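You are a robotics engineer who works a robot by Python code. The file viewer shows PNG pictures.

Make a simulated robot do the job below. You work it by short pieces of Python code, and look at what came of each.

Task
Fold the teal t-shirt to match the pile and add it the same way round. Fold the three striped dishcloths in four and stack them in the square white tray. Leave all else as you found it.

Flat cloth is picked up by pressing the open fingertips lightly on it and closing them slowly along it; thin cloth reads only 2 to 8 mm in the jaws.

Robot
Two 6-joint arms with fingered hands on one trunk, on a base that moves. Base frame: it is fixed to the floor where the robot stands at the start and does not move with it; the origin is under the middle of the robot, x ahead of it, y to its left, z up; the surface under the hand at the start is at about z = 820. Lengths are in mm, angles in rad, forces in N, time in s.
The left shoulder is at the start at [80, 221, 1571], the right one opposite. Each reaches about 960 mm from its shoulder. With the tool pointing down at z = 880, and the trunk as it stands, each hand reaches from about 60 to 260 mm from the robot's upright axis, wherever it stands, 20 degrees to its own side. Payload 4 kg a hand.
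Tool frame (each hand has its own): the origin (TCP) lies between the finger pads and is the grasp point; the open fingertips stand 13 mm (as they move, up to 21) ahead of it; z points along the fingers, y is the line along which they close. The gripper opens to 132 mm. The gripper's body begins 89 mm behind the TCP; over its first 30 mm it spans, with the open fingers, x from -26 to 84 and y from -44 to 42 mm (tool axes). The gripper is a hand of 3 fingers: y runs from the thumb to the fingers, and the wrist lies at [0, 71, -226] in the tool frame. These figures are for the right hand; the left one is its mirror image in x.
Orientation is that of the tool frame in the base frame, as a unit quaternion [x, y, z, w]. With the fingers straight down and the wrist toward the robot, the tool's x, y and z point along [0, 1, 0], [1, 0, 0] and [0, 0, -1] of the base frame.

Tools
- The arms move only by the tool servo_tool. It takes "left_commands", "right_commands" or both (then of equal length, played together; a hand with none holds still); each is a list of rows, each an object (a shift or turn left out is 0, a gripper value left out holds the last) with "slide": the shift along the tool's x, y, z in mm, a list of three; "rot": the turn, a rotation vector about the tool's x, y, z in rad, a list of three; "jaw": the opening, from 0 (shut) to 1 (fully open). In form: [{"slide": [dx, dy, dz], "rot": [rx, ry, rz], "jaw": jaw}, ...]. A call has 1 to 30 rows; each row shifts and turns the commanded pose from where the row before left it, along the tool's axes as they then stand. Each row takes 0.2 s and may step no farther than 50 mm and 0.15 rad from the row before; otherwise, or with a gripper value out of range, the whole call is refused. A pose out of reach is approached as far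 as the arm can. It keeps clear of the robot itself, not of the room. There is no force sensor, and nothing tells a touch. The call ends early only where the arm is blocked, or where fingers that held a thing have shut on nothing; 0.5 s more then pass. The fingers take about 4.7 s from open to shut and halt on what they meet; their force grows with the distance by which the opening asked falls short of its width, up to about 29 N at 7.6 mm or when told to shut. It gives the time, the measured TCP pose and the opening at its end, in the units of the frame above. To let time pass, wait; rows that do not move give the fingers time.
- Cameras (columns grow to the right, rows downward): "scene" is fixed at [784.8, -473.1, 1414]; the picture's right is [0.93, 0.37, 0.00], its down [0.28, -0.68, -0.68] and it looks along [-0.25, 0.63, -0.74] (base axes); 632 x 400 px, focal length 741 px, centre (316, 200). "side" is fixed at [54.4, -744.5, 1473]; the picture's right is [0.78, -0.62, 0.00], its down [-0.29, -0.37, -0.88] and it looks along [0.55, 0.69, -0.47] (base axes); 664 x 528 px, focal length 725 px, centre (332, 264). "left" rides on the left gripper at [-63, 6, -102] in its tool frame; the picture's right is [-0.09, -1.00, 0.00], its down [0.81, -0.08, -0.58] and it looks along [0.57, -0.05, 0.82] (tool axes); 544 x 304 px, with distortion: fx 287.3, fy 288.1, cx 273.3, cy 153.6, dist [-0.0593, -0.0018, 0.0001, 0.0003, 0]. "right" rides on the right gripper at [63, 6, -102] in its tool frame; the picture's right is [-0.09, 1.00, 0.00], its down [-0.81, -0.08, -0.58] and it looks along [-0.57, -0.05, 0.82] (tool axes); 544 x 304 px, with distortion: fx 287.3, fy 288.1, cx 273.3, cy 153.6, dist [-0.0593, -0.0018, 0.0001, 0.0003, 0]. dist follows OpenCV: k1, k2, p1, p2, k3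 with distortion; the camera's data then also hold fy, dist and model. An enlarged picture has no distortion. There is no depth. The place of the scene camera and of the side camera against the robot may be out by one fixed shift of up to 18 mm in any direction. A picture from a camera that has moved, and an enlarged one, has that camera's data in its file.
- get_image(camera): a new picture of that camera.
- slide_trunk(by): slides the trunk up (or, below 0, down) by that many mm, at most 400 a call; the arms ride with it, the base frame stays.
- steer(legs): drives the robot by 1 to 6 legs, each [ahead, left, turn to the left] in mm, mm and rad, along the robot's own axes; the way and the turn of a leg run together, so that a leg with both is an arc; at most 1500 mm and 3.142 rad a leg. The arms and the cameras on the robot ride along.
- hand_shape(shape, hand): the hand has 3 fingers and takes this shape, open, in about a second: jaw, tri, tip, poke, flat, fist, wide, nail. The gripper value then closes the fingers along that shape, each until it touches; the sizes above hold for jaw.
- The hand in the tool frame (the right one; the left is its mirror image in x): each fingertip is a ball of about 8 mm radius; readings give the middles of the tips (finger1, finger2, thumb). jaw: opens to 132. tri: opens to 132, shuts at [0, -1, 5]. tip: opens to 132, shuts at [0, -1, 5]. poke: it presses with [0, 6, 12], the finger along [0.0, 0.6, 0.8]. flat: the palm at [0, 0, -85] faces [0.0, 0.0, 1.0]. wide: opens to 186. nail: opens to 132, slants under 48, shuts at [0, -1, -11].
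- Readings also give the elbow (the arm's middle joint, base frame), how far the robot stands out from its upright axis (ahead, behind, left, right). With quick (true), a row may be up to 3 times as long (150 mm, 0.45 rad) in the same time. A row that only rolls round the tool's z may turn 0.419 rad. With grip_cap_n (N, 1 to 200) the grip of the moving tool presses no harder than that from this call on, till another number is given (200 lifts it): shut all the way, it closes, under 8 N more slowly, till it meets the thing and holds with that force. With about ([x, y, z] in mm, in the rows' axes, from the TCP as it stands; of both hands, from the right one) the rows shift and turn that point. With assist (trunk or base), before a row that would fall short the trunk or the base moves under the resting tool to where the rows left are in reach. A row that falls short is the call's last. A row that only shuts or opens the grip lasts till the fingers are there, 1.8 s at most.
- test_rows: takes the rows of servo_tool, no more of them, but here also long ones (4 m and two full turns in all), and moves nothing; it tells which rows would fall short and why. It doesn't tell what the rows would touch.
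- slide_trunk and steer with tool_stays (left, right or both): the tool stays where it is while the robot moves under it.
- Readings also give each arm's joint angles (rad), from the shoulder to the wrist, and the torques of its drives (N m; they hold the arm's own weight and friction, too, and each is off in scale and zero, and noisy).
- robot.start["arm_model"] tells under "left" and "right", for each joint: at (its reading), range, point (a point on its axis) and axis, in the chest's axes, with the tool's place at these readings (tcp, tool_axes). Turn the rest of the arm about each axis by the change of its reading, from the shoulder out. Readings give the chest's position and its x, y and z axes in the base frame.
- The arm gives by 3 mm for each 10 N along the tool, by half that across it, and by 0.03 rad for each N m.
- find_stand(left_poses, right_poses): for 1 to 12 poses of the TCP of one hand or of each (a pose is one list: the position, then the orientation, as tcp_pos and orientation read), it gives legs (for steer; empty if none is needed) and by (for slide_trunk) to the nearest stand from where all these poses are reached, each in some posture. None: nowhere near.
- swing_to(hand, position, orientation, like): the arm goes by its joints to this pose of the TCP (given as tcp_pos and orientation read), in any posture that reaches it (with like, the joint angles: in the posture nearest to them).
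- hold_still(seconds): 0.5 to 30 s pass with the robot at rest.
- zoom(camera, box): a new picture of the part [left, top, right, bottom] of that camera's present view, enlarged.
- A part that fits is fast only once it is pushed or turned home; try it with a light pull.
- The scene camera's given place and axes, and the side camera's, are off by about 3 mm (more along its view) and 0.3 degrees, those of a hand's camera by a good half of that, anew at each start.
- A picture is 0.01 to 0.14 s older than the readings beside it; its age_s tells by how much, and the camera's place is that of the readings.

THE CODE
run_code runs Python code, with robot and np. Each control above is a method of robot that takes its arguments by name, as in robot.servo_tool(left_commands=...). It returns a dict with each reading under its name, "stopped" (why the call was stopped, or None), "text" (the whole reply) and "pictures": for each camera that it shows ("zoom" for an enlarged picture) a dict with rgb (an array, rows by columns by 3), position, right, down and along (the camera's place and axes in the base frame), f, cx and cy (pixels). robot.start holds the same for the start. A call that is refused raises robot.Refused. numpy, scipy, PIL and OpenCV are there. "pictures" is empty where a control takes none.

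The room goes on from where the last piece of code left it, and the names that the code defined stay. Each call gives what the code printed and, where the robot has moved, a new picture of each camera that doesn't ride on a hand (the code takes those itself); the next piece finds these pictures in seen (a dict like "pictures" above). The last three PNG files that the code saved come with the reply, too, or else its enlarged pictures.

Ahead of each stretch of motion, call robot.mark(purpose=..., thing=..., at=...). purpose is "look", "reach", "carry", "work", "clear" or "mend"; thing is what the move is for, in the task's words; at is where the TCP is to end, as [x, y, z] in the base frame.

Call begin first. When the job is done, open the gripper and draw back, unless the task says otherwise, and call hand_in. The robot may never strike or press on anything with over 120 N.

Request:
begin()

```text
The code runs in /workdir/runs/start0.
clock: 0.0
left_tcp_pos: [589.5, 90.1, 984.1]
left_orientation: [0.686, 0.685, 0.126, 0.212]
left_width: 131.9
left_shape: jaw
left_fingertips: [[-12.1, 73.6, 5.2], [11.8, 74.6, 4.6], [-0.1, -75.7, 4.1]]
left_joint angles: [-0.215, 0.253, 0.0, 1.426, 0.161, -1.862, 0.204]
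left_joint torques: [-1.32, 13.38, -0.76, 7.18, 0.08, 0.03, 0.05]
left_elbow: [208.0, 193.0, 1217.0]
right_tcp_pos: [621.5, -278.4, 981.5]
right_orientation: [0.708, 0.706, -0.001, -0.001]
right_width: 131.9
right_shape: jaw
right_fingertips: [[12.3, 74.0, 4.3], [-11.5, 73.7, 4.9], [0.1, -75.3, 4.0]]
right_joint angles: [0.094, 0.771, 0.0, 0.557, -0.066, -2.021, -0.099]
right_joint torques: [1.1, 21.91, -1.68, 4.35, 0.23, -0.7, -0.11]
right_elbow: [367.0, -248.0, 1328.0]
trunk travel left (down, up): [-823.0, 17.0]
robot x, y, heading: [-2.0, 0.9, -0.002]
stands out: [750.0, 290.0, 300.0, 320.0]
chest position: [5.0, -0.6, 1570.8]
chest axes: [[1.0, 0.0, -0.0032], [0.0, 1.0, 0.0004], [0.0032, -0.0004, 1.0]]
at 0 s; pictures: scene, side
```

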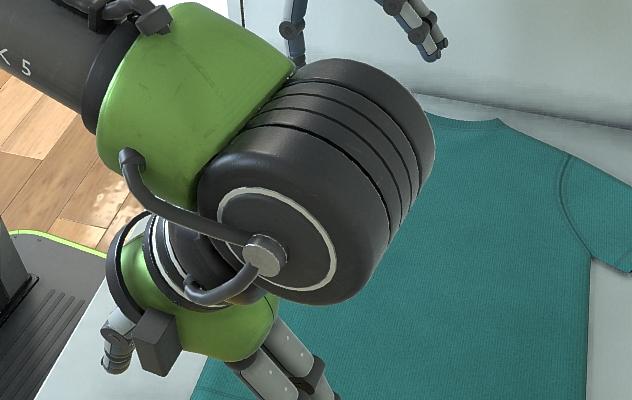

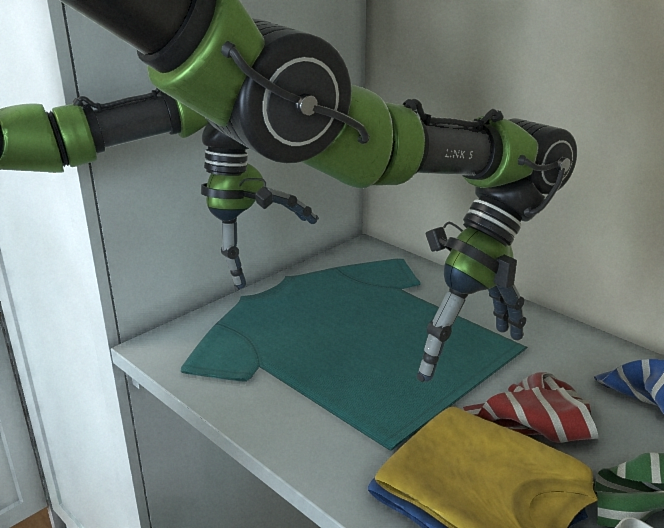

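```python
import numpy as np, json
from PIL import Image
print({k:(v if k not in('pictures','text') else '') for k,v in robot.start.items()})
for c in ['left','right']:
    r=robot.get_image(camera=c)
    p=r['pictures'][c]
    print({k:v for k,v in p.items() if k!='rgb'})
    Image.fromarray(p['rgb']).resize((1088,608),Image.LANCZOS).save(f'{c}.png')
```

```text
{'stopped': None, 'text': '', 'clock': 0.0, 'left_tcp_pos': [589.5, 90.1, 984.1], 'left_orientation': [0.686, 0.685, 0.126, 0.212], 'left_width': 131.9, 'left_shape': 'jaw', 'left_fingertips': [[-12.1, 73.6, 5.2], [11.8, 74.6, 4.6], [-0.1, -75.7, 4.1]], 'left_joint angles': [-0.215, 0.253, 0.0, 1.426, 0.161, -1.862, 0.204], 'left_joint torques': [-1.32, 13.38, -0.76, 7.18, 0.08, 0.03, 0.05], 'left_elbow': [208.0, 193.0, 1217.0], 'right_tcp_pos': [621.5, -278.4, 981.5], 'right_orientation': [0.708, 0.706, -0.001, -0.001], 'right_width': 131.9, 'right_shape': 'jaw', 'right_fingertips': [[12.3, 74.0, 4.3], [-11.5, 73.7, 4.9], [0.1, -75.3, 4.0]], 'right_joint angles': [0.094, 0.771, 0.0, 0.557, -0.066, -2.021, -0.099], 'right_joint torques': [1.1, 21.91, -1.68, 4.35, 0.23, -0.7, -0.11], 'right_elbow': [367.0, -248.0, 1328.0], 'trunk travel left (down, up)': [-823.0, 17.0], 'robot x, y, heading': [-2.0, 0.9, -0.002], 'stands out': [750.0, 290.0, 300.0, 320.0], 'chest position': [5.0, -0.6, 1570.8], 'chest axes': [[1.0, 0.0, -0.0032], [0.0, 1.0, 0.0004], [0.0032, -0.0004, 1.0]], 'pictures': '', 'arm_model': {'left': {'at': [-0.21537, 0.25325, 0.0, 1.42628, 0.15987, -1.86279, 0.2042], 'range': [[-1.8675, 1.8675], [-1.15192, 2.16421], [0.0, 0.0], [0.03491, 2.56563], [-2.86234, 2.86234], [-2.00713, 2.00713], [-3.00197, 3.00197]], 'point': [[74.7, 221.5, 103.9], [75.0, 221.5, 0.3], [102.9, 215.4, -108.5], [203.8, 193.4,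 -352.8], [314.2, 169.3, -378.3], [540.0, 119.9, -352.3], [525.4, 112.2, -420.3]], 'axis': [[-0.0032, 0.0004, 1.0], [-0.2137, -0.9769, -0.0003], [0.0, 0.0, 0.0], [-0.2137, -0.9769, -0.0003], [-0.9708, 0.2123, -0.1118], [-0.2283, -0.9607, 0.158], [0.2087, 0.1102, 0.9717]], 'slides': [False, False, False, False, False, False, False], 'tcp': [583.3, 90.8, -582.9], 'tool_axes': [[0.0307, 0.9924, -0.1191], [0.883, 0.0289, 0.4686], [0.4684, -0.1196, -0.8754]]}, 'right': {'at': [0.09355, 0.77109, 0.0, 0.55711, -0.06597, -2.02161, -0.09931], 'range': [[-1.8675, 1.8675], [-1.15192, 2.16421], [0.0, 0.0], [0.03491, 2.56563], [-2.86234, 2.86234], [-2.00713, 2.00713], [-3.00197, 3.00197]], 'point': [[74.7, -220.2, 104.1], [75.0, -220.2, 0.5], [153.3, -227.6, -80.0], [363.1, -247.3, -241.1], [460.0, -256.4, -303.9], [684.9, -277.5, -359.1], [640.2, -277.5, -412.9]], 'axis': [[0.0032, -0.0004, -1.0], [-0.0935, -0.9956, 0.0001], [0.0, 0.0, 0.0], [-0.0935, -0.9956, 0.0001], [0.9672, -0.0909, -0.2372], [-0.0777, -0.9949, 0.0642], [-0.6391, 0.0003, -0.7691]], 'slides': [False, False, False, False, False, False, False], 'tcp': [615.3, -277.6, -585.0], 'tool_axes': [[0.0015, 1.0, -0.0008], [1.0, -0.0015, 0.0048], [0.0048, -0.0008, -1.0]]}}}
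{'position': array([ 545.5,   40.4, 1083.4]), 'right': array([-0.8848, -0.1209, -0.45  ]), 'down': array([-0.31  ,  0.8738,  0.3747]), 'along': array([ 0.3479,  0.471 , -0.8107]), 'f': 287.3, 'cx': 273.3, 'cy': 153.6, 'fy': 288.1, 'dist': array([-0.0593, -0.0018,  0.0001,  0.0003,  0.    ]), 'model': 'radial', 'age_s': 0.025}
{'position': array([ 628.1, -215.5, 1083.9]), 'right': array([ 0.9957, -0.0931, -0.0016]), 'down': array([-0.0752, -0.8152,  0.5743]), 'along': array([-0.0547, -0.5717, -0.8187]), 'f': 287.3, 'cx': 273.3, 'cy': 153.6, 'fy': 288.1, 'dist': array([-0.0593, -0.0018,  0.0001,  0.0003,  0.    ]), 'model': 'radial', 'age_s': 0.027}
at 0 s; pictures: left.png, right.png
```

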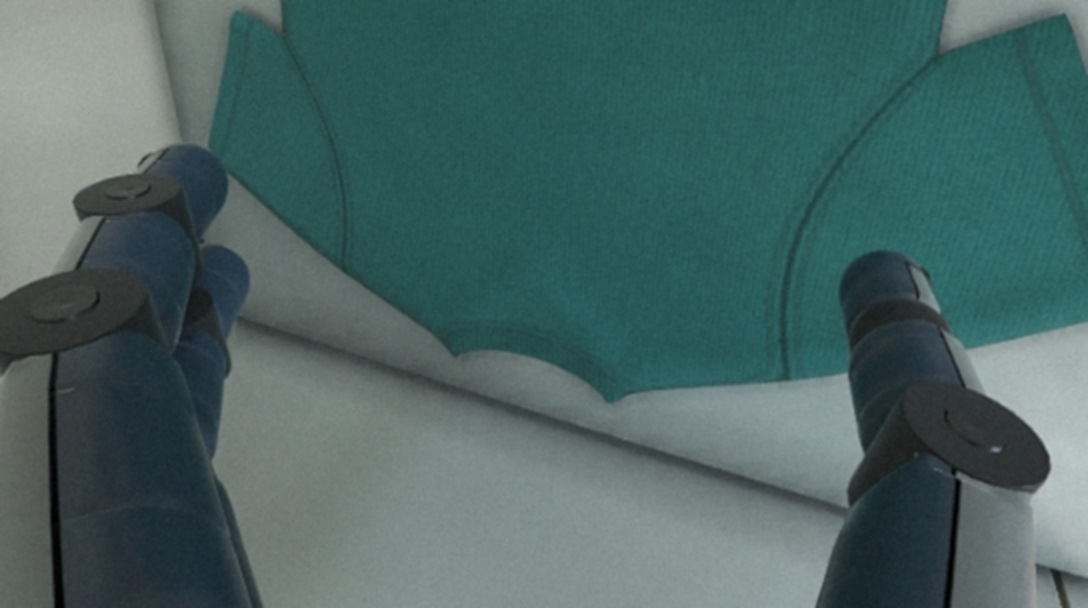

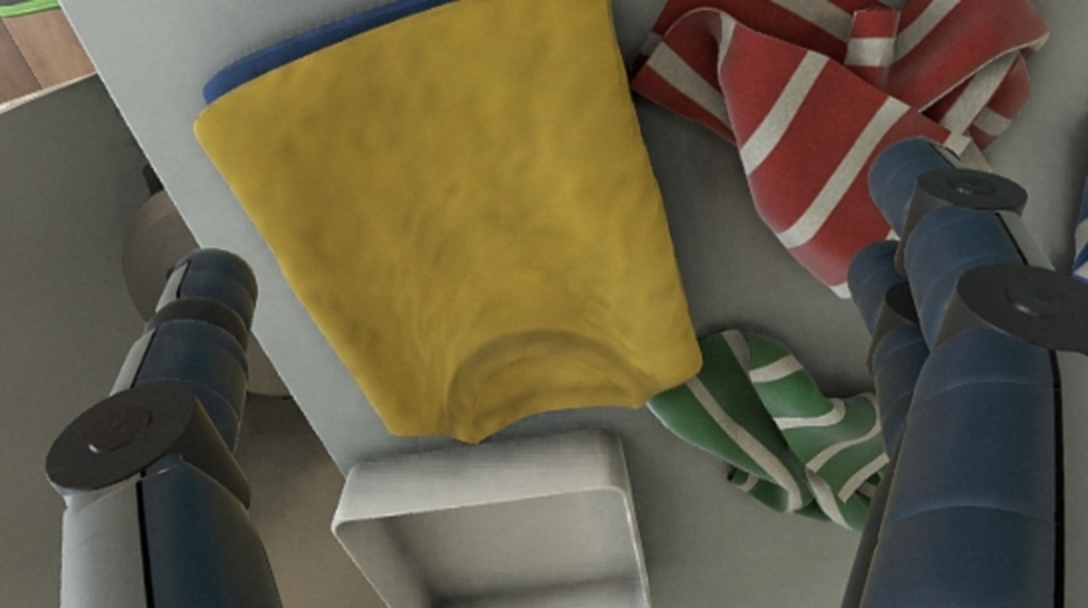

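```python
import cv2
from scipy.spatial.transform import Rotation as R
def grab(c):
    return robot.get_image(camera=c)['pictures'][c]
def proj(p,P):
    P=np.asarray(P,float); d=P-np.array(p['position'])
    x=d@np.array(p['right']); y=d@np.array(p['down']); z=d@np.array(p['along'])
    z=np.where(z<1,np.nan,z)
    a=x/z;b=y/z
    if 'dist' in p and p['dist'] is not None:
        k=p['dist']; r2=a*a+b*b
        s=1+k[0]*r2+k[1]*r2*r2+k[4]*r2**3
        s=np.where(r2>2.5,np.nan,s)
        a,b=a*s+2*k[2]*a*b+k[3]*(r2+2*a*a), b*s+k[2]*(r2+2*b*b)+2*k[3]*a*b
    return np.stack([p['cx']+p['f']*a,p['cy']+p.get('fy',p['f'])*b],-1)
def ray(p,u,v):
    a=(u-p['cx'])/p['f']; b=(v-p['cy'])/p.get('fy',p['f'])
    if 'dist' in p and p['dist'] is not None:
        K=np.eye(3)
        a,b=cv2.undistortPoints(np.array([[[a,b]]],float),K,np.array(p['dist'],float))[0,0]
    d=a*np.array(p['right'])+b*np.array(p['down'])+np.array(p['along'])
    return np.array(p['position'],float),d/np.linalg.norm(d)
def hit(p,u,v,z=820):
    o,d=ray(p,u,v); return o+d*(z-o[2])/d[2]
def tri(*obs):
    A=np.zeros((3,3));b=np.zeros(3);rs=[]
    for p,u,v in obs:
        o,d=ray(p,u,v);M=np.eye(3)-np.outer(d,d);A+=M;b+=M@o;rs.append((o,M))
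    X=np.linalg.solve(A,b)
    return X.round(1),[round(float(np.linalg.norm(M@(X-o))),1) for o,M in rs]
def ortho(p,x0=300,x1=1100,y0=-900,y1=400,z=820,s=1.0,grid=100):
    # picture: up = +x, left = +y
    xs=np.arange(x1,x0,-1/s); ys=np.arange(y1,y0,-1/s)
    X,Y=np.meshgrid(xs,ys,indexing='ij')
    uv=proj(p,np.stack([X,Y,np.full_like(X,z)],-1))
    uv=np.nan_to_num(uv,nan=-10).astype(np.float32)
    im=cv2.remap(np.ascontiguousarray(p['rgb']),uv[...,0],uv[...,1],cv2.INTER_CUBIC)
    if grid:
        ov=im.copy()
        for x in range(int(np.ceil(x0/grid))*grid,int(x1)+1,grid):
            r=int(round((x1-x)*s)); cv2.line(ov,(0,r),(im.shape[1],r),(255,255,0),1)
        for y in range(int(np.ceil(y0/grid))*grid,int(y1)+1,grid):
            c=int(round((y1-y)*s)); cv2.line(ov,(c,0),(c,im.shape[0]),(255,255,0),1)
        im=cv2.addWeighted(im,0.7,ov,0.3,0)
        for x in range(int(np.ceil(x0/grid))*grid,int(x1)+1,grid):
            r=int(round((x1-x)*s)); cv2.putText(im,str(x),(2,r-2),0,0.4,(255,0,255),1)
        for y in range(int(np.ceil(y0/grid))*grid,int(y1)+1,grid):
            c=int(round((y1-y)*s)); cv2.putText(im,str(y),(c+2,12),0,0.4,(255,0,255),1)
    return im
def save(im,n): Image.fromarray(im).save(n)
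P0={c:grab(c) for c in ['scene','side','left','right']}
save(ortho(P0['side']),'o_side.png')
save(ortho(P0['right']),'o_right.png')
save(ortho(P0['left']),'o_left.png')
```

```text
at 0 s; pictures: o_side.png, o_right.png, o_left.png
```

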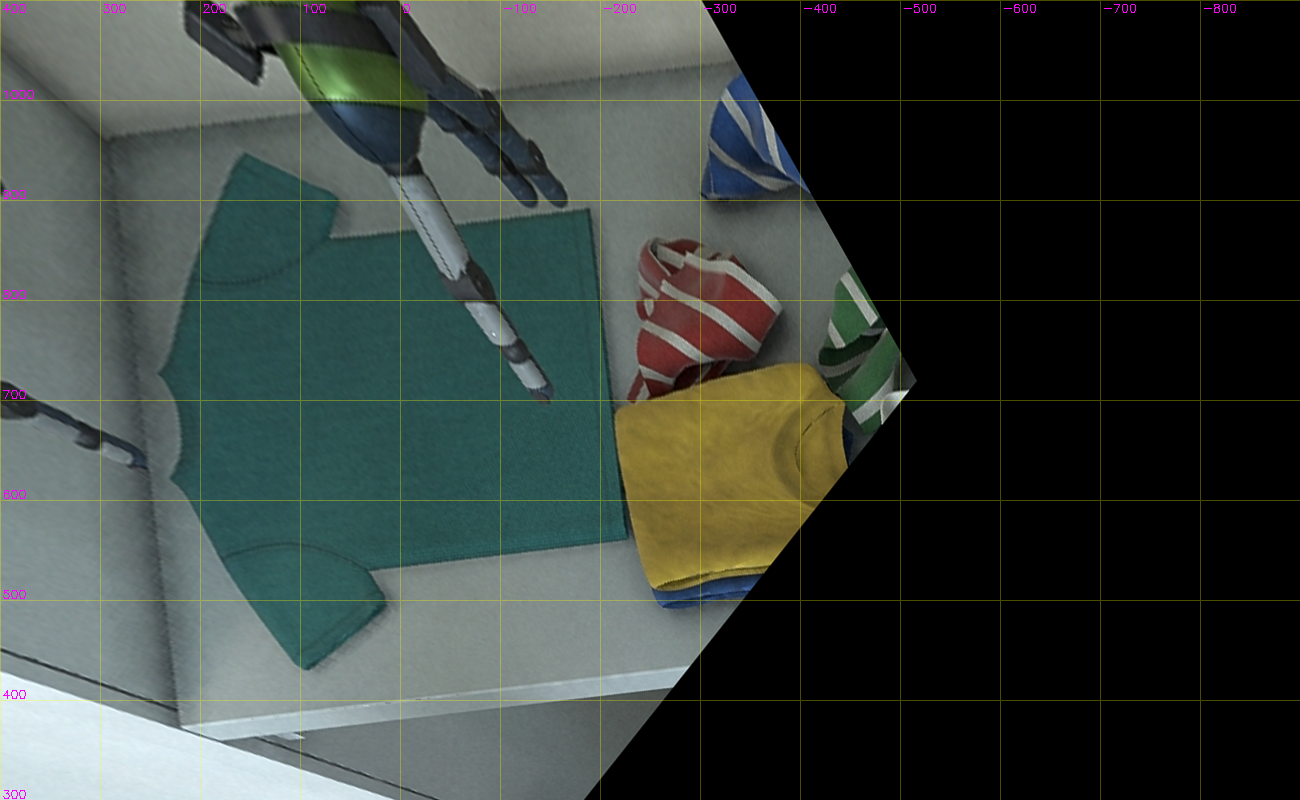

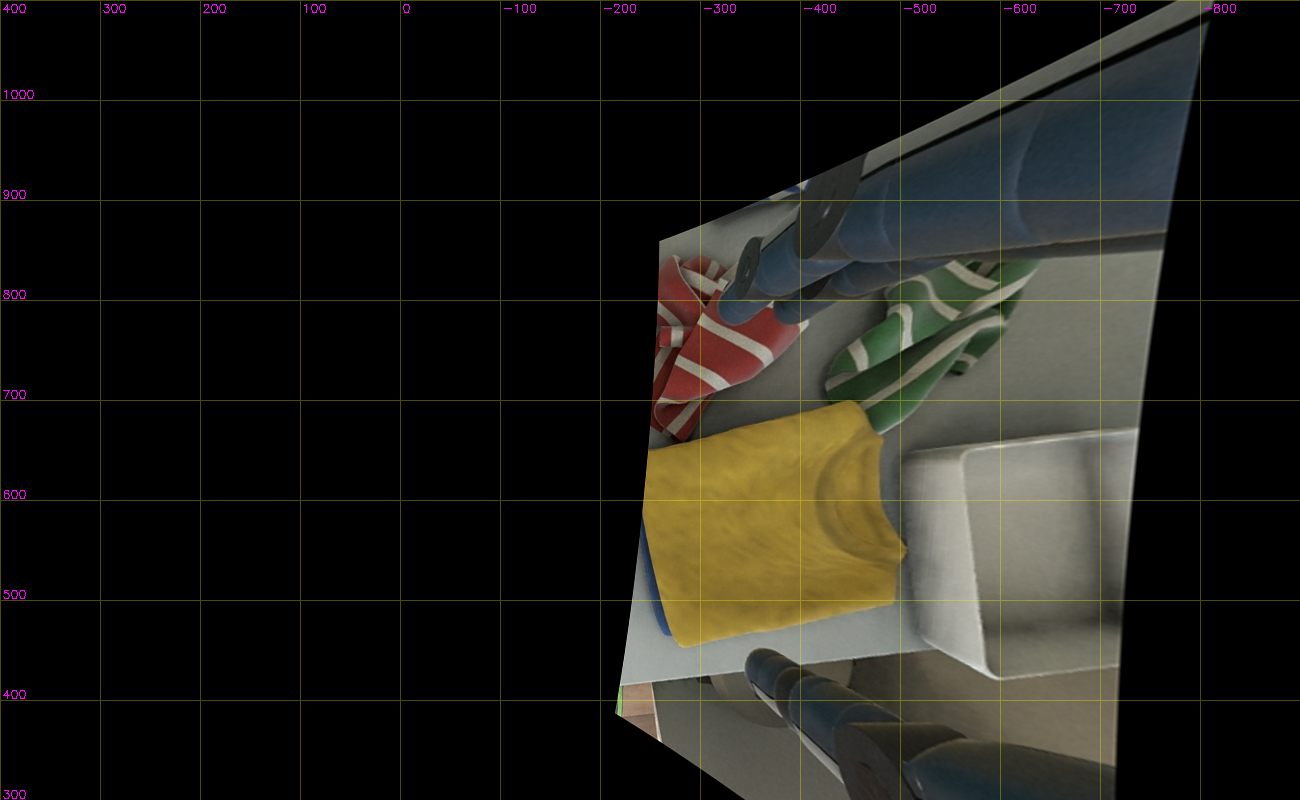

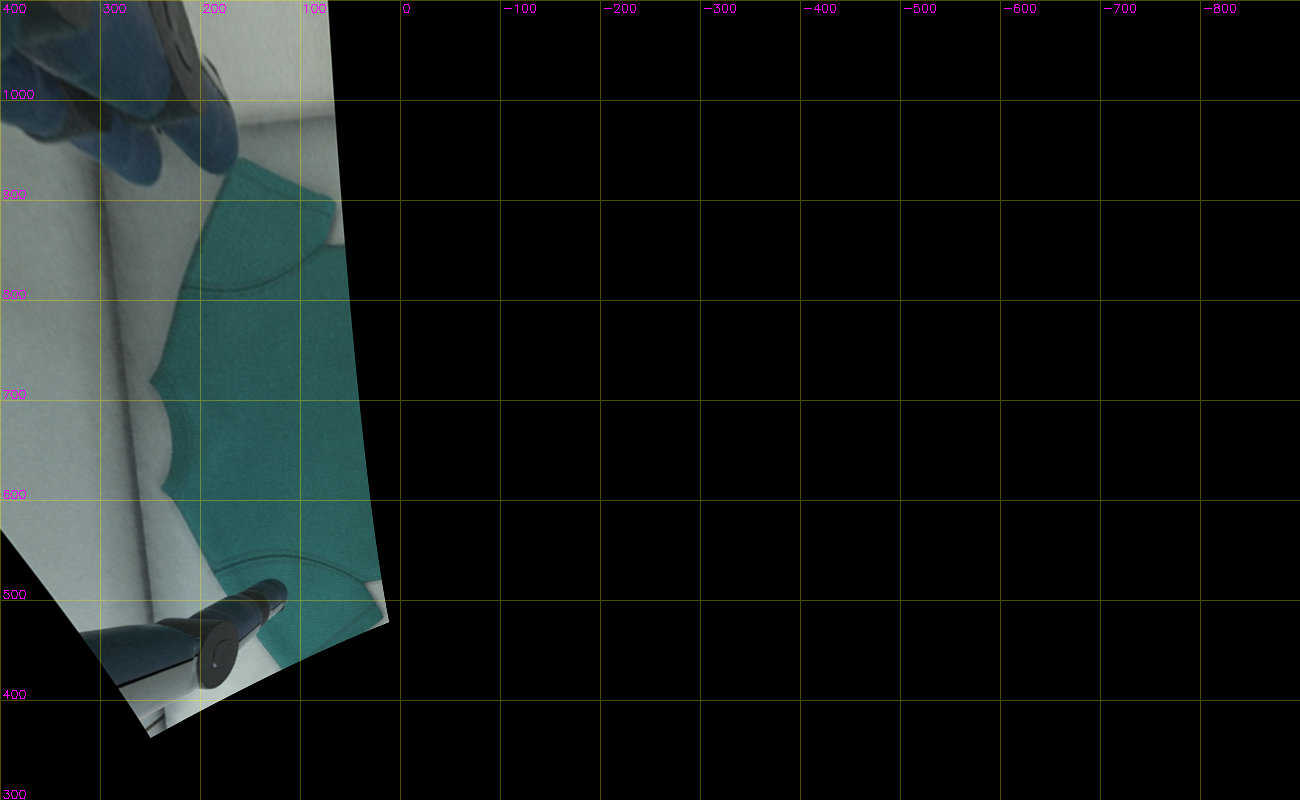

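```python
def zoom(c,box,name=None):
    r=robot.zoom(camera=c,box=box); p=r['pictures']['zoom']
    if name: save(p['rgb'],name)
    return p
z1=zoom('side',[350,380,620,528],'z1.png')
z2=zoom('side',[160,230,440,400],'z2.png')
z3=zoom('right',[80,0,380,240],'z3.png')
print(z1['rgb'].shape,{k:v for k,v in z1.items() if k!='rgb'})
```

```text
(528, 664, 3) {'position': array([  54.4, -744.5, 1473. ]), 'right': array([ 0.7827, -0.6224,  0.    ]), 'down': array([-0.2904, -0.3653, -0.8844]), 'along': array([ 0.5504,  0.6923, -0.4667]), 'f': 1783.8, 'cx': -44.3, 'cy': -121.2, 'age_s': 0.089}
at 0 s; pictures: z1.png, z2.png, z3.png
```

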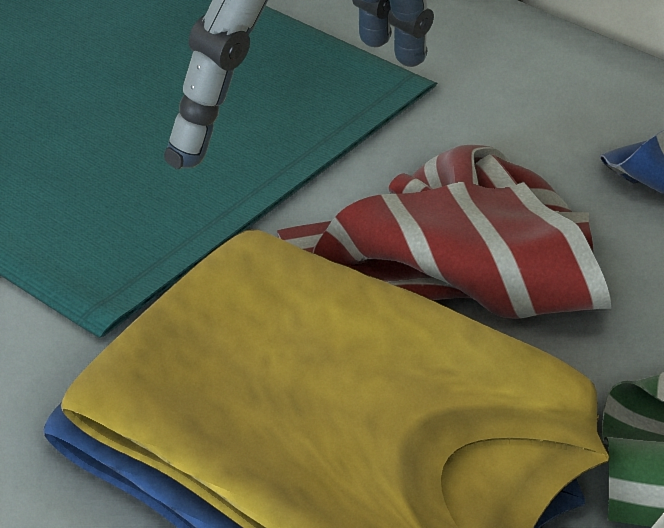

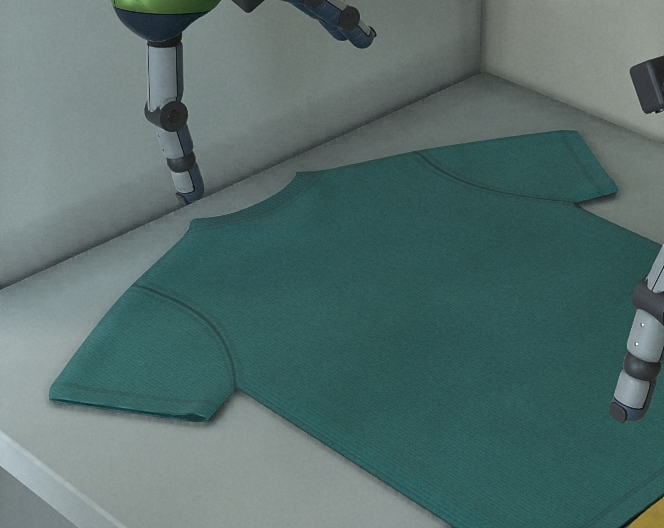

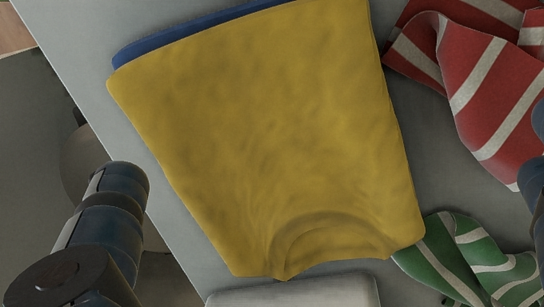

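```python
S=robot.start
def Rm(q): return R.from_quat(q).as_matrix()
for h in ['left','right']:
    p=np.array(S[h+'_tcp_pos']);M=Rm(S[h+'_orientation'])
    T=[p+M@np.array(t) for t in S[h+'_fingertips']]
    print(h,np.round(T,1).tolist()); print(' z1',proj(z1,T).round(1).tolist(),' z2',proj(z2,T).round(1).tolist(),'scene',proj(P0['scene'],T).round(1).tolist())
L=P0['left']
for n,a,b in [('collar near',(192,220),(611,402)),('collar far',(298,172),(456,356)),('pit near',(237,390),(940,55)),('pit far',(577,204),(285,35)),('sl far in',(618,192),(237,12)),('sl near in',(210,421),(1063,14))]:
    print(n,tri((z2,*a),(L,b[0]/2-.25,b[1]/2-.25)),hit(z2,*a).round(),hit(L,b[0]/2-.25,b[1]/2-.25).round())
Rr=P0['right']
for n,a,b in [('pile near fold',(62,405),(195,125)),('collar tip far',(608,458),(645,407)),('blue',(45,430),(205,92)),('red tip',(610,308),(845,297)),('red tip2',(277,231),(632,88))]:
    print(n,tri((z1,*a),(Rr,b[0]/2-.25,b[1]/2-.25)))
zs=zoom('scene',[400,60,632,300],'z1.png')
za=zoom('side',[400,290,540,400],'z2.png')
zb=zoom('side',[210,190,340,300],'z3.png')
```

```text
left [[656.7, 79.5, 1015.0], [658.1, 103.3, 1013.2], [524.3, 87.4, 945.4]]
 z1 [[-110.5, -234.6], [-131.1, -244.5], [-291.8, -78.0]]  z2 [[344.0, 33.8], [324.2, 24.2], [169.2, 184.8]] scene [[413.3, 43.4], [421.9, 31.3], [285.5, 66.9]]
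right [[695.5, -266.3, 977.0], [695.2, -290.1, 976.4], [546.2, -278.1, 977.7]]
 z1 [[353.6, 30.4], [389.6, 51.7], [160.4, 148.8]]  z2 [[791.6, 289.3], [826.4, 309.8], [605.3, 403.5]] scene [[307.7, 403.5], [292.6, 436.5], [98.2, 342.0]]
collar near (array([614.6, 230.2, 823.4]), [6.8, 6.8]) [621. 228. 820.] [611. 238. 820.]
collar far (array([730.6, 256.8, 809.4]), [6.1, 6.1]) [726. 240. 820.] [718. 250. 820.]
pit near (array([523. ,  32.8, 819.6]), [7.6, 7.6]) [528.  27. 820.] [517.  37. 820.]
pit far (array([871.5,  76.5, 809.1]), [3.5, 3.5]) [864.  66. 820.] [853.  75. 820.]
sl far in (array([907.3,  66.6, 813.3]), [1.5, 1.5]) [901.  60. 820.] [896.  66. 820.]
sl near in (array([490.4,  13.1, 822.5]), [7.3, 7.3]) [497.  11. 820.] [484.  17. 820.]
pile near fold (array([ 484.1, -275.6,  857.6]), [6.3, 6.3])
collar tip far (array([ 664.6, -457.2,  848.6]), [3.7, 3.7])
blue (array([ 481.1, -267.5,  837.2]), [6.3, 6.3])
red tip (array([ 767.8, -394.2,  840. ]), [1.2, 1.2])
red tip2 (array([ 651.3, -269.2,  871.8]), [2.5, 2.5])
at 0 s; pictures: z1.png, z2.png, z3.png
```

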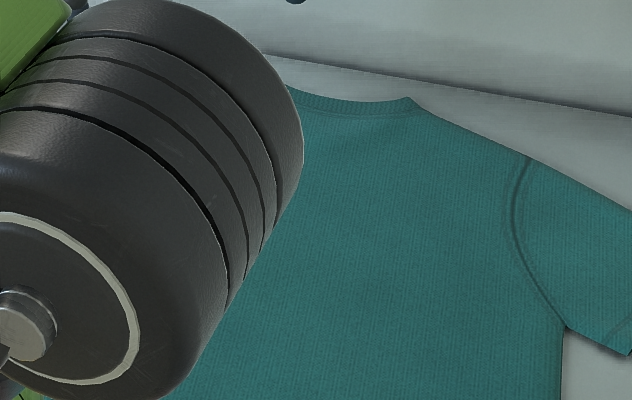

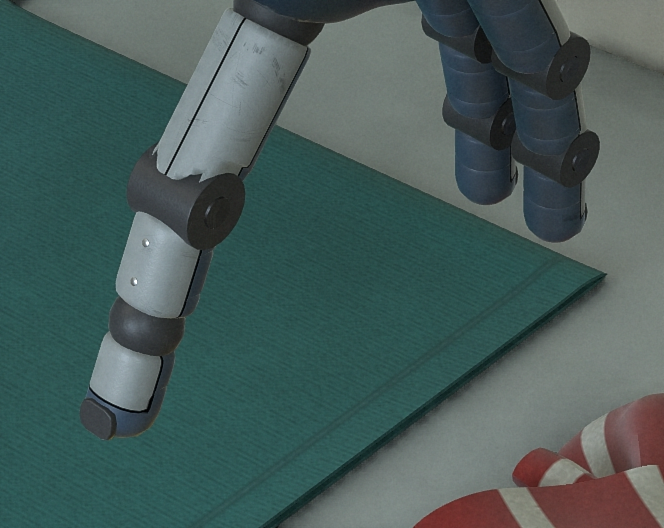

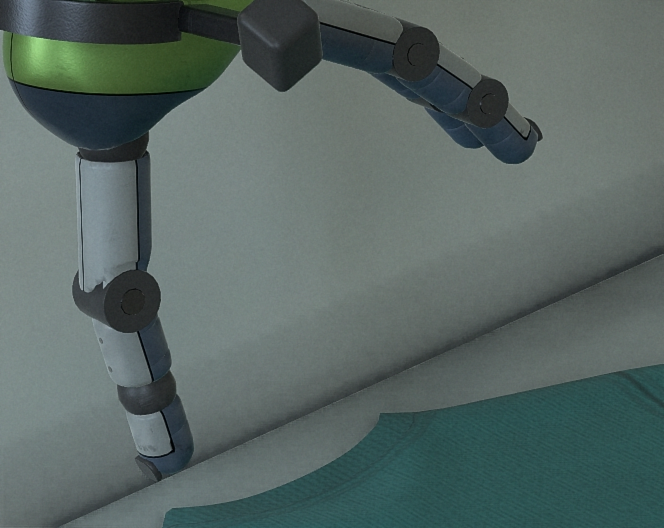

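```python
from scipy.optimize import least_squares
def tips(S,h):
    p=np.array(S[h+'_tcp_pos']);M=Rm(S[h+'_orientation'])
    return np.array([p+M@np.array(t) for t in S[h+'_fingertips']])
TR=tips(S,'right');TL=tips(S,'left')
obs=[(za,TR[0],(484,178)),(za,TR[1],(553,213)),(za,TR[2],(122,407)),(zb,TL[0],(514,141)),(zb,TL[1],(473,127)),(zb,TL[2],(168,450))]
def sh(p,d):
    q=dict(p);q['position']=np.array(p['position'])+d;return q
def res(d): return np.concatenate([proj(sh(p,d),X)-np.array(u) for p,X,u in obs]+[d*0.05])
s=least_squares(res,np.zeros(3));print(s.x,s.fun.round(1))
DS=s.x
for n,a,b in [('collar near',(192,220),(611,402)),('collar far',(298,172),(456,356)),('pit near',(237,390),(940,55)),('pit far',(577,204),(285,35)),('sl far in',(618,192),(237,12)),('sl near in',(210,421),(1063,14))]:
    print(n,tri((sh(z2,DS),*a),(L,b[0]/2-.25,b[1]/2-.25)),hit(sh(z2,DS),*a).round(),hit(L,b[0]/2-.25,b[1]/2-.25).round())
for n,a,b in [('pile near fold',(62,405),(195,125)),('collar tip far',(608,458),(645,407)),('blue',(45,430),(205,92)),('red tip',(610,308),(845,297))]:
    print(n,tri((sh(z1,DS),*a),(Rr,b[0]/2-.25,b[1]/2-.25)))
for n,a,b in [('collar far',(298,172),(410,97)),('pit far',(577,204),(566,326)),('sl far in',(618,192),(629,356)),('seam',(415,152),(531,156))]:
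    print(n,tri((sh(z2,DS),*a),(sh(zs,DS),*b)))
```

```text
[-14.07073789   2.39010509   6.34587519] [-0.2  0.3  0.4  6.  -2.5 -2.2  2.1  2.1  2.5 -3.3 -1.5 -3.4 -0.7  0.1
  0.3]
collar near (array([610.3, 236.6, 822.3]), [0.0, 0.0]) [612. 240. 820.] [611. 238. 820.]
collar far (array([716.1, 248.2, 822.4]), [0.1, 0.1]) [719. 252. 820.] [718. 250. 820.]
pit near (array([517.6,  36.7, 821. ]), [0.9, 0.9]) [519.  37. 820.] [517.  37. 820.]
pit far (array([855. ,  74.9, 820.3]), [1.2, 1.2]) [857.  76. 820.] [853.  75. 820.]
sl far in (array([890.5,  65.5, 823.9]), [0.2, 0.2]) [895.  70. 820.] [896.  66. 820.]
sl near in (array([485. ,  17.1, 823.2]), [0.5, 0.5]) [488.  20. 820.] [484.  17. 820.]
pile near fold (array([ 478.6, -271.9,  855.3]), [0.7, 0.7])
collar tip far (array([ 661.3, -452.9,  849.1]), [0.3, 0.3])
blue (array([ 475.5, -263.7,  834.6]), [0.7, 0.7])
red tip (array([ 762.7, -389.6,  842.7]), [2.2, 2.2])
collar far (array([720.3, 253.8, 818.4]), [0.2, 0.2])
pit far (array([856.8,  75.7, 820.4]), [0.1, 0.1])
sl far in (array([895.4,  69. , 819.3]), [1.3, 1.3])
seam (array([812.9, 220.7, 820.2]), [0.4, 0.4])
at 0 s; pictures: none, as the robot has not moved
```

```python
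def G(c):
    p=grab(c)
    return sh(p,DS) if c in('side','scene') else p
def Z(c,box,name=None):
    p=zoom(c,box,name)
    return sh(p,DS) if c in('side','scene') else p
sd=G('side')
save(ortho(sd,350,1050,-350,330,z=821,s=1.5,grid=50),'a.png')
a=ortho(G('right'),420,720,-520,-220,z=853,s=2,grid=50)
b=ortho(sh(z1,DS),420,720,-520,-220,z=853,s=2,grid=50)
save(np.hstack([a,b]),'b.png')
for n,u in [('hem near',(391,449)),('hem far',(527,347)),('sl near out',(181,371)),('sl near in',(249,381)),('sl far out',(403,260)),('sl far in',(420,285)),('front edge L',(112,349)),('front edge R',(368,528)),('corner',(363,234)),('back',(664,358))]:
    print(n,hit(sd,*u,z=820).round())
```

```text
hem near [ 555. -220.  820.]
hem far [ 885. -181.  820.]
sl near out [421. 106. 820.]
sl near in [488.  20. 820.]
sl far out [938. 162. 820.]
sl far in [893.  70. 820.]
front edge L [363. 227. 820.]
front edge R [ 445. -300.  820.]
corner [954. 302. 820.]
back [1028. -334.  820.]
at 0 s; pictures: a.png, b.png
```

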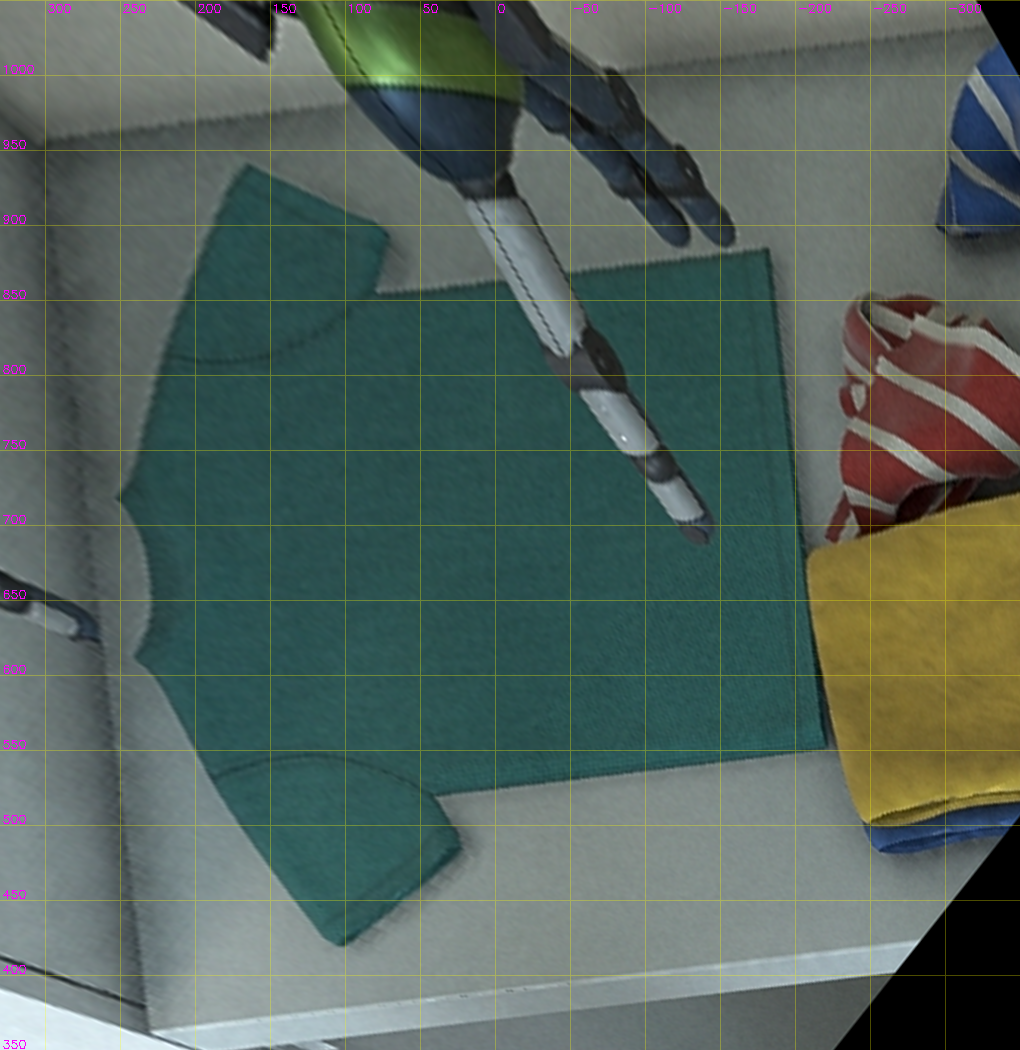

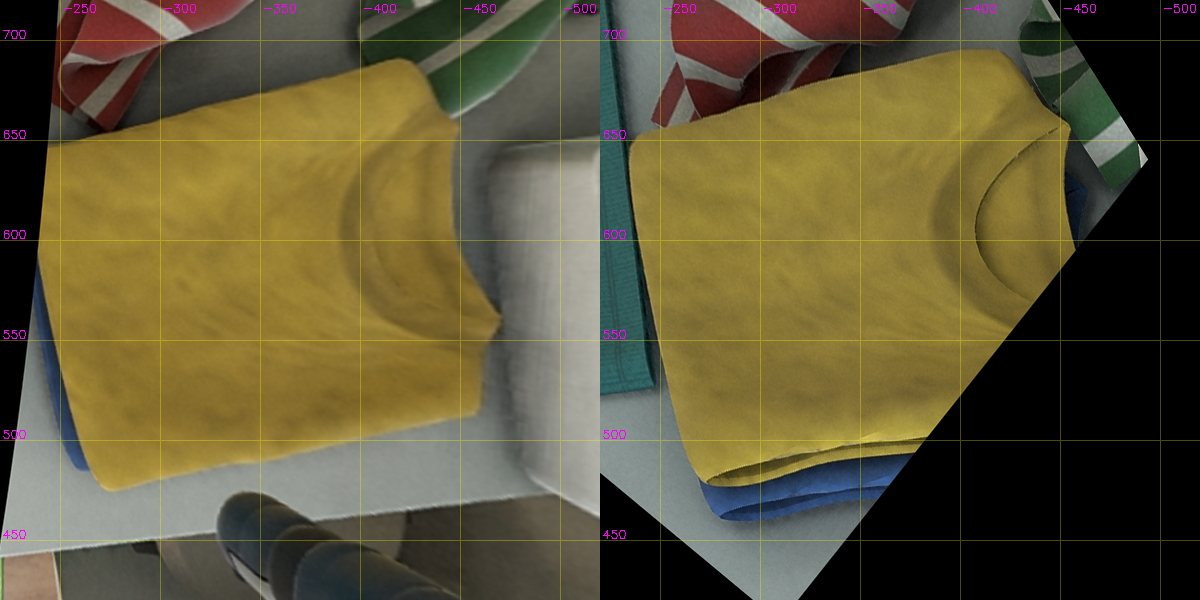

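```python
q1=Z('right',[0,0,272,304],'z1.png')
q2=Z('scene',[0,150,200,400],'z2.png')
q3=Z('side',[0,280,320,528],'z3.png')
sc=G('scene')
for z in (0,150,250,350):
    print(z,[hit(sc,*u,z=z).round().tolist() for u in [(20,232),(60,240),(105,255),(10,400)]], hit(Rr,28,4,z=z).round(), hit(Rr,0,55,z=z).round(), hit(Rr,48,37,z=z).round(),hit(Rr,62,125,z=z).round())
```

```text
0 [[-366.0, 362.0, 0.0], [-257.0, 378.0, 0.0], [-128.0, 379.0, 0.0], [-98.0, -24.0, -0.0]] [-256. -244.    0.] [-478. -399.    0.] [-236. -364.    0.] [-370. -731.    0.]
150 [[-246.0, 274.0, 150.0], [-149.0, 288.0, 150.0], [-33.0, 290.0, 150.0], [-7.0, -71.0, 150.0]] [-134. -240.  150.] [-325. -374.  150.] [-117. -344.  150.] [-232. -659.  150.]
250 [[-166.0, 216.0, 250.0], [-76.0, 229.0, 250.0], [31.0, 230.0, 250.0], [55.0, -103.0, 250.0]] [ -52. -237.  250.] [-223. -357.  250.] [ -37. -330.  250.] [-140. -612.  250.]
350 [[-86.0, 157.0, 350.0], [-4.0, 169.0, 350.0], [94.0, 170.0, 350.0], [116.0, -134.0, 350.0]] [  29. -235.  350.] [-121. -340.  350.] [  43. -316.  350.] [ -47. -564.  350.]
at 0 s; pictures: z1.png, z2.png, z3.png
```

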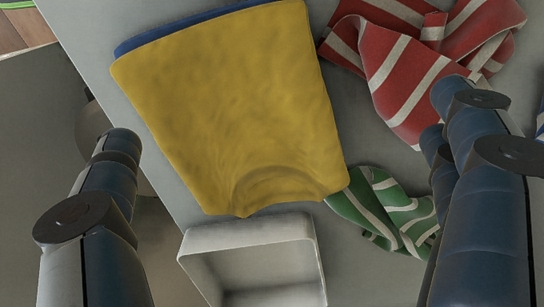

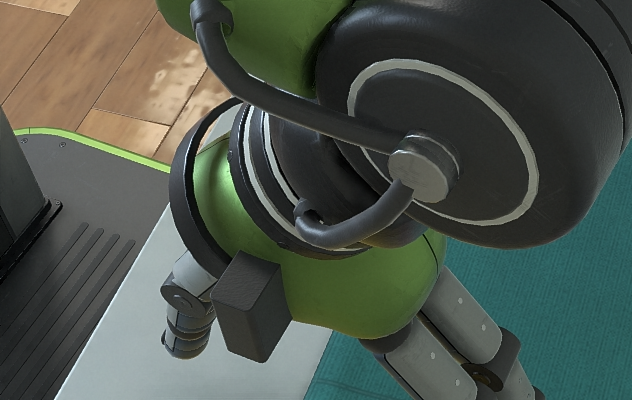

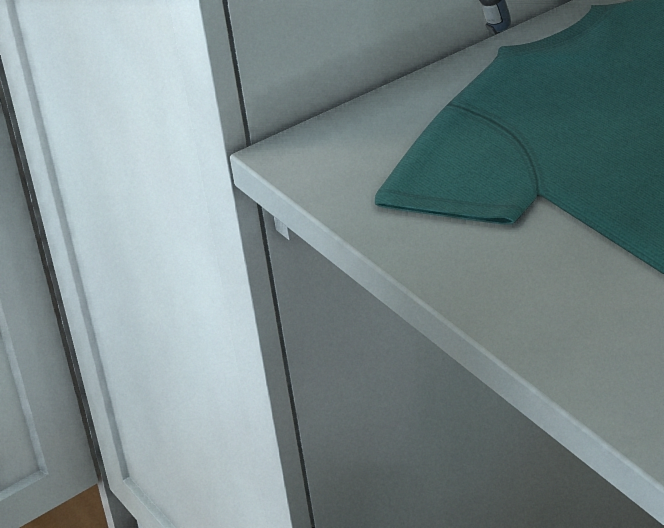

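```python
def bright(im,g=0.6): return (255*(im/255.)**g).astype(np.uint8)
a=Z('right',[0,0,136,76]);b=Z('right',[20,70,180,160]);c=Z('right',[60,160,220,250]);d=Z('right',[60,214,220,304])
save(bright(np.vstack([np.hstack([a['rgb'],b['rgb']]),np.hstack([c['rgb'],d['rgb']])])),'a.png')
AM=robot.start['arm_model']
JI=[0,1,3,4,5,6]
def rotm(a,t):
    K=np.array([[0,-a[2],a[1]],[a[2],0,-a[0]],[-a[1],a[0],0]]);return np.eye(3)+np.sin(t)*K+(1-np.cos(t))*K@K
MOD={}
for h in AM:
    m=AM[h];ax=np.array(m['axis'],float);n=np.linalg.norm(ax,axis=1);n[n==0]=1
    T=np.array(m['tool_axes'],float).T;U,_,Vt=np.linalg.svd(T)
    MOD[h]=dict(at=np.array(m['at']),rg=np.array(m['range']),pt=np.array(m['point'],float),ax=ax/n[:,None],tcp=np.array(m['tcp'],float),T=U@Vt)
def fk(h,q,full=False):
    m=MOD[h];Rr_=np.eye(3);t=np.zeros(3);pts=[];axs=[]
    for i in range(7):
        pts.append(Rr_@m['pt'][i]+t);axs.append(Rr_@m['ax'][i])
        if i==2: continue
        Ri=rotm(m['ax'][i],q[i]-m['at'][i]);t=t+Rr_@(m['pt'][i]-Ri@m['pt'][i]);Rr_=Rr_@Ri
    p=Rr_@m['tcp']+t;M=Rr_@m['T']
    return (p,M,np.array(pts),np.array(axs)) if full else (p,M)
def ik(h,p,M,q0,it=60):
    q=np.array(q0,float);m=MOD[h]
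    for k in range(it):
        pp,MM,pts,axs=fk(h,q,True)
        e=np.concatenate([p-pp,200*R.from_matrix(M@MM.T).as_rotvec()])
        if np.linalg.norm(e)<0.2: break
        J=np.array([np.concatenate([np.cross(axs[i],pp-pts[i]),200*axs[i]]) for i in JI]).T
        dq=np.linalg.solve(J.T@J+100*np.eye(6),J.T@e);dq*=min(1,0.4/np.abs(dq).max())
        q[JI]+=dq;q=np.clip(q,m['rg'][:,0],m['rg'][:,1])
    return q,np.linalg.norm(e)
for h in MOD:
    p,M,pts,axs=fk(h,[0,0,0,0.035,0,0,0],True);print(h,p.round(),'\n',M.round(2),'\n',pts.round(),'\n',axs.round(2))
```

```text
left [ 188.  221. -932.] 
 [[-0.    0.74  0.67]
 [ 1.    0.   -0.  ]
 [-0.    0.67 -0.74]] 
 [[  75.  222.  104.]
 [  75.  221.    0.]
 [  75.  221. -112.]
 [ 114.  221. -375.]
 [  80.  221. -485.]
 [  89.  221. -718.]
 [  92.  221. -788.]] 
 [[-0.    0.    1.  ]
 [ 0.   -1.    0.  ]
 [ 0.    0.    0.  ]
 [ 0.   -1.    0.  ]
 [-0.04  0.    1.  ]
 [ 0.   -1.    0.  ]
 [-0.04  0.    1.  ]]
right [ 188. -221. -932.] 
 [[ 0.    0.74  0.67]
 [ 1.    0.   -0.  ]
 [-0.    0.67 -0.74]] 
 [[  75. -220.  104.]
 [  75. -220.    0.]
 [  75. -220. -112.]
 [ 114. -220. -374.]
 [  80. -220. -485.]
 [  89. -220. -718.]
 [  92. -221. -788.]] 
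 [[ 0.   -0.   -1.  ]
 [-0.   -1.    0.  ]
 [ 0.    0.    0.  ]
 [-0.   -1.    0.  ]
 [ 0.04 -0.   -1.  ]
 [-0.   -1.    0.  ]
 [ 0.04 -0.   -1.  ]]
at 0 s; pictures: a.png
```

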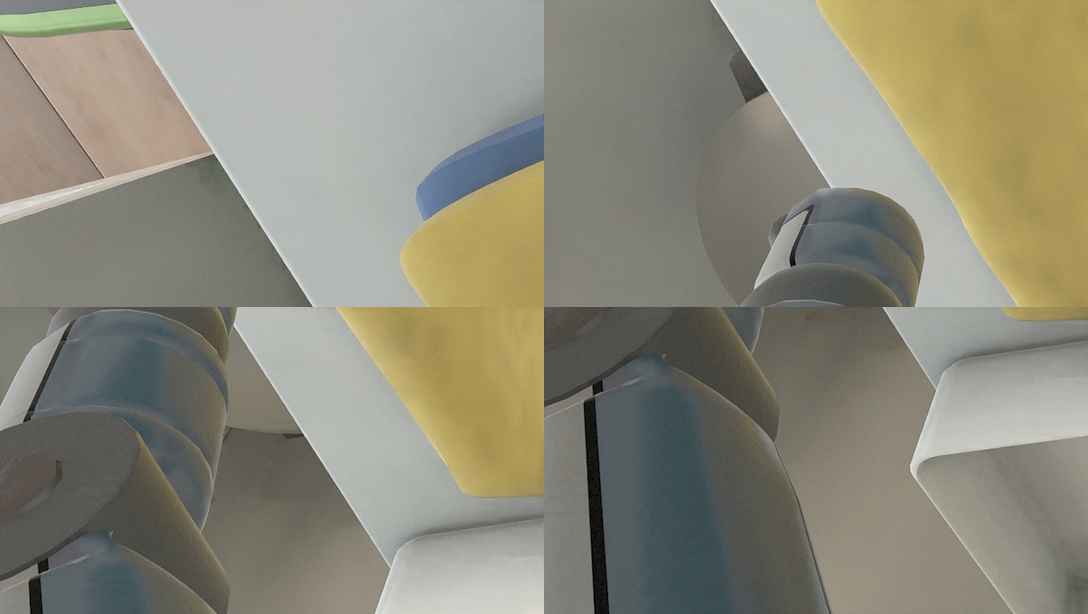

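```python
TH=np.radians(7.0);U=np.array([np.cos(TH),np.sin(TH),0]);V=np.array([-np.sin(TH),np.cos(TH),0]);O=np.array([719,-200.5,0]);EZ=np.array([0,0,1.])
def W(u,v,z): return O+u*U+v*V+z*EZ
def UV(P): d=np.asarray(P,float)-O; return np.array([d@U,d@V,d[2]]).round(1)
def hitplane(p,u,v,n,P):
    o,d=ray(p,u,v);return o+d*((P-o)@n)/(d@n)
for u in [(100,485),(40,528),(110,528),(135,528)]: print('floor',UV(hit(q3,*u,z=0)))
for u in [(230,155),(200,0),(292,528),(108,490),(0,60),(315,528),(222,0)]: print('front plane',u,UV(hitplane(q3,*u,U,W(-298,0,0))),' side plane',UV(hitplane(q3,*u,V,W(0,470,0))))
save(ortho(q2,-300,300,-300,300,z=245,s=1.2),'a.png')
def ori(yaw,tx=0,ty=0):
    # yaw: direction of tool y (thumb->fingers) from +x, degrees; then turns about tool x and y
    a=np.radians(yaw);y=np.array([np.cos(a),np.sin(a),0]);z=np.array([0,0,-1.]);M=np.stack([np.cross(y,z),y,z],1)
    return M@rotm([1,0,0],np.radians(tx))@rotm([0,1,0],np.radians(ty))
def pose(p,M): return list(map(float,p))+list(map(float,R.from_matrix(M).as_quat()))
for yl,yr in [(187,187),(-150,150),(-83,97),(7,7)]:
    try:
        r=robot.find_stand(left_poses=[pose(W(235,335,835),ori(yl))],right_poses=[pose(W(160,30,835),ori(yr))]);print(yl,yr,r['text'])
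    except Exception as e: print(e)
```

```text
floor [-265.2 1074.9    0. ]
floor [-350.7 1061.7    0. ]
floor [-289.5  999.5    0. ]
floor [-267.7  977.3    0. ]
front plane (230, 155) [-298.   478.5  814.6]  side plane [-302.   470.   820.6]
front plane (200, 0) [-298.   484.   949.4]  side plane [-304.6  470.   957.3]
front plane (292, 528) [-298.   482.3  406.8]  side plane [-303.8  470.   420.9]
front plane (108, 490) [-298.   945.5  111.5]  side plane [-447.9  470.   576. ]
front plane (0, 60) [-298.   949.6  703. ]  side plane [-448.8  470.   968.1]
front plane (315, 528) [-298.   438.   441.1]  side plane [-282.2  470.   403.9]
front plane (222, 0) [-298.   449.3  962.6]  side plane [-287.9  470.   950.8]
187 187 legs: None
by: None
-150 150 legs: [[150.0, 0.0, 0.0]]
by: -500.0
-83 97 legs: None
by: None
7 7 legs: None
by: None
at 0 s; pictures: scene, side, a.png
```

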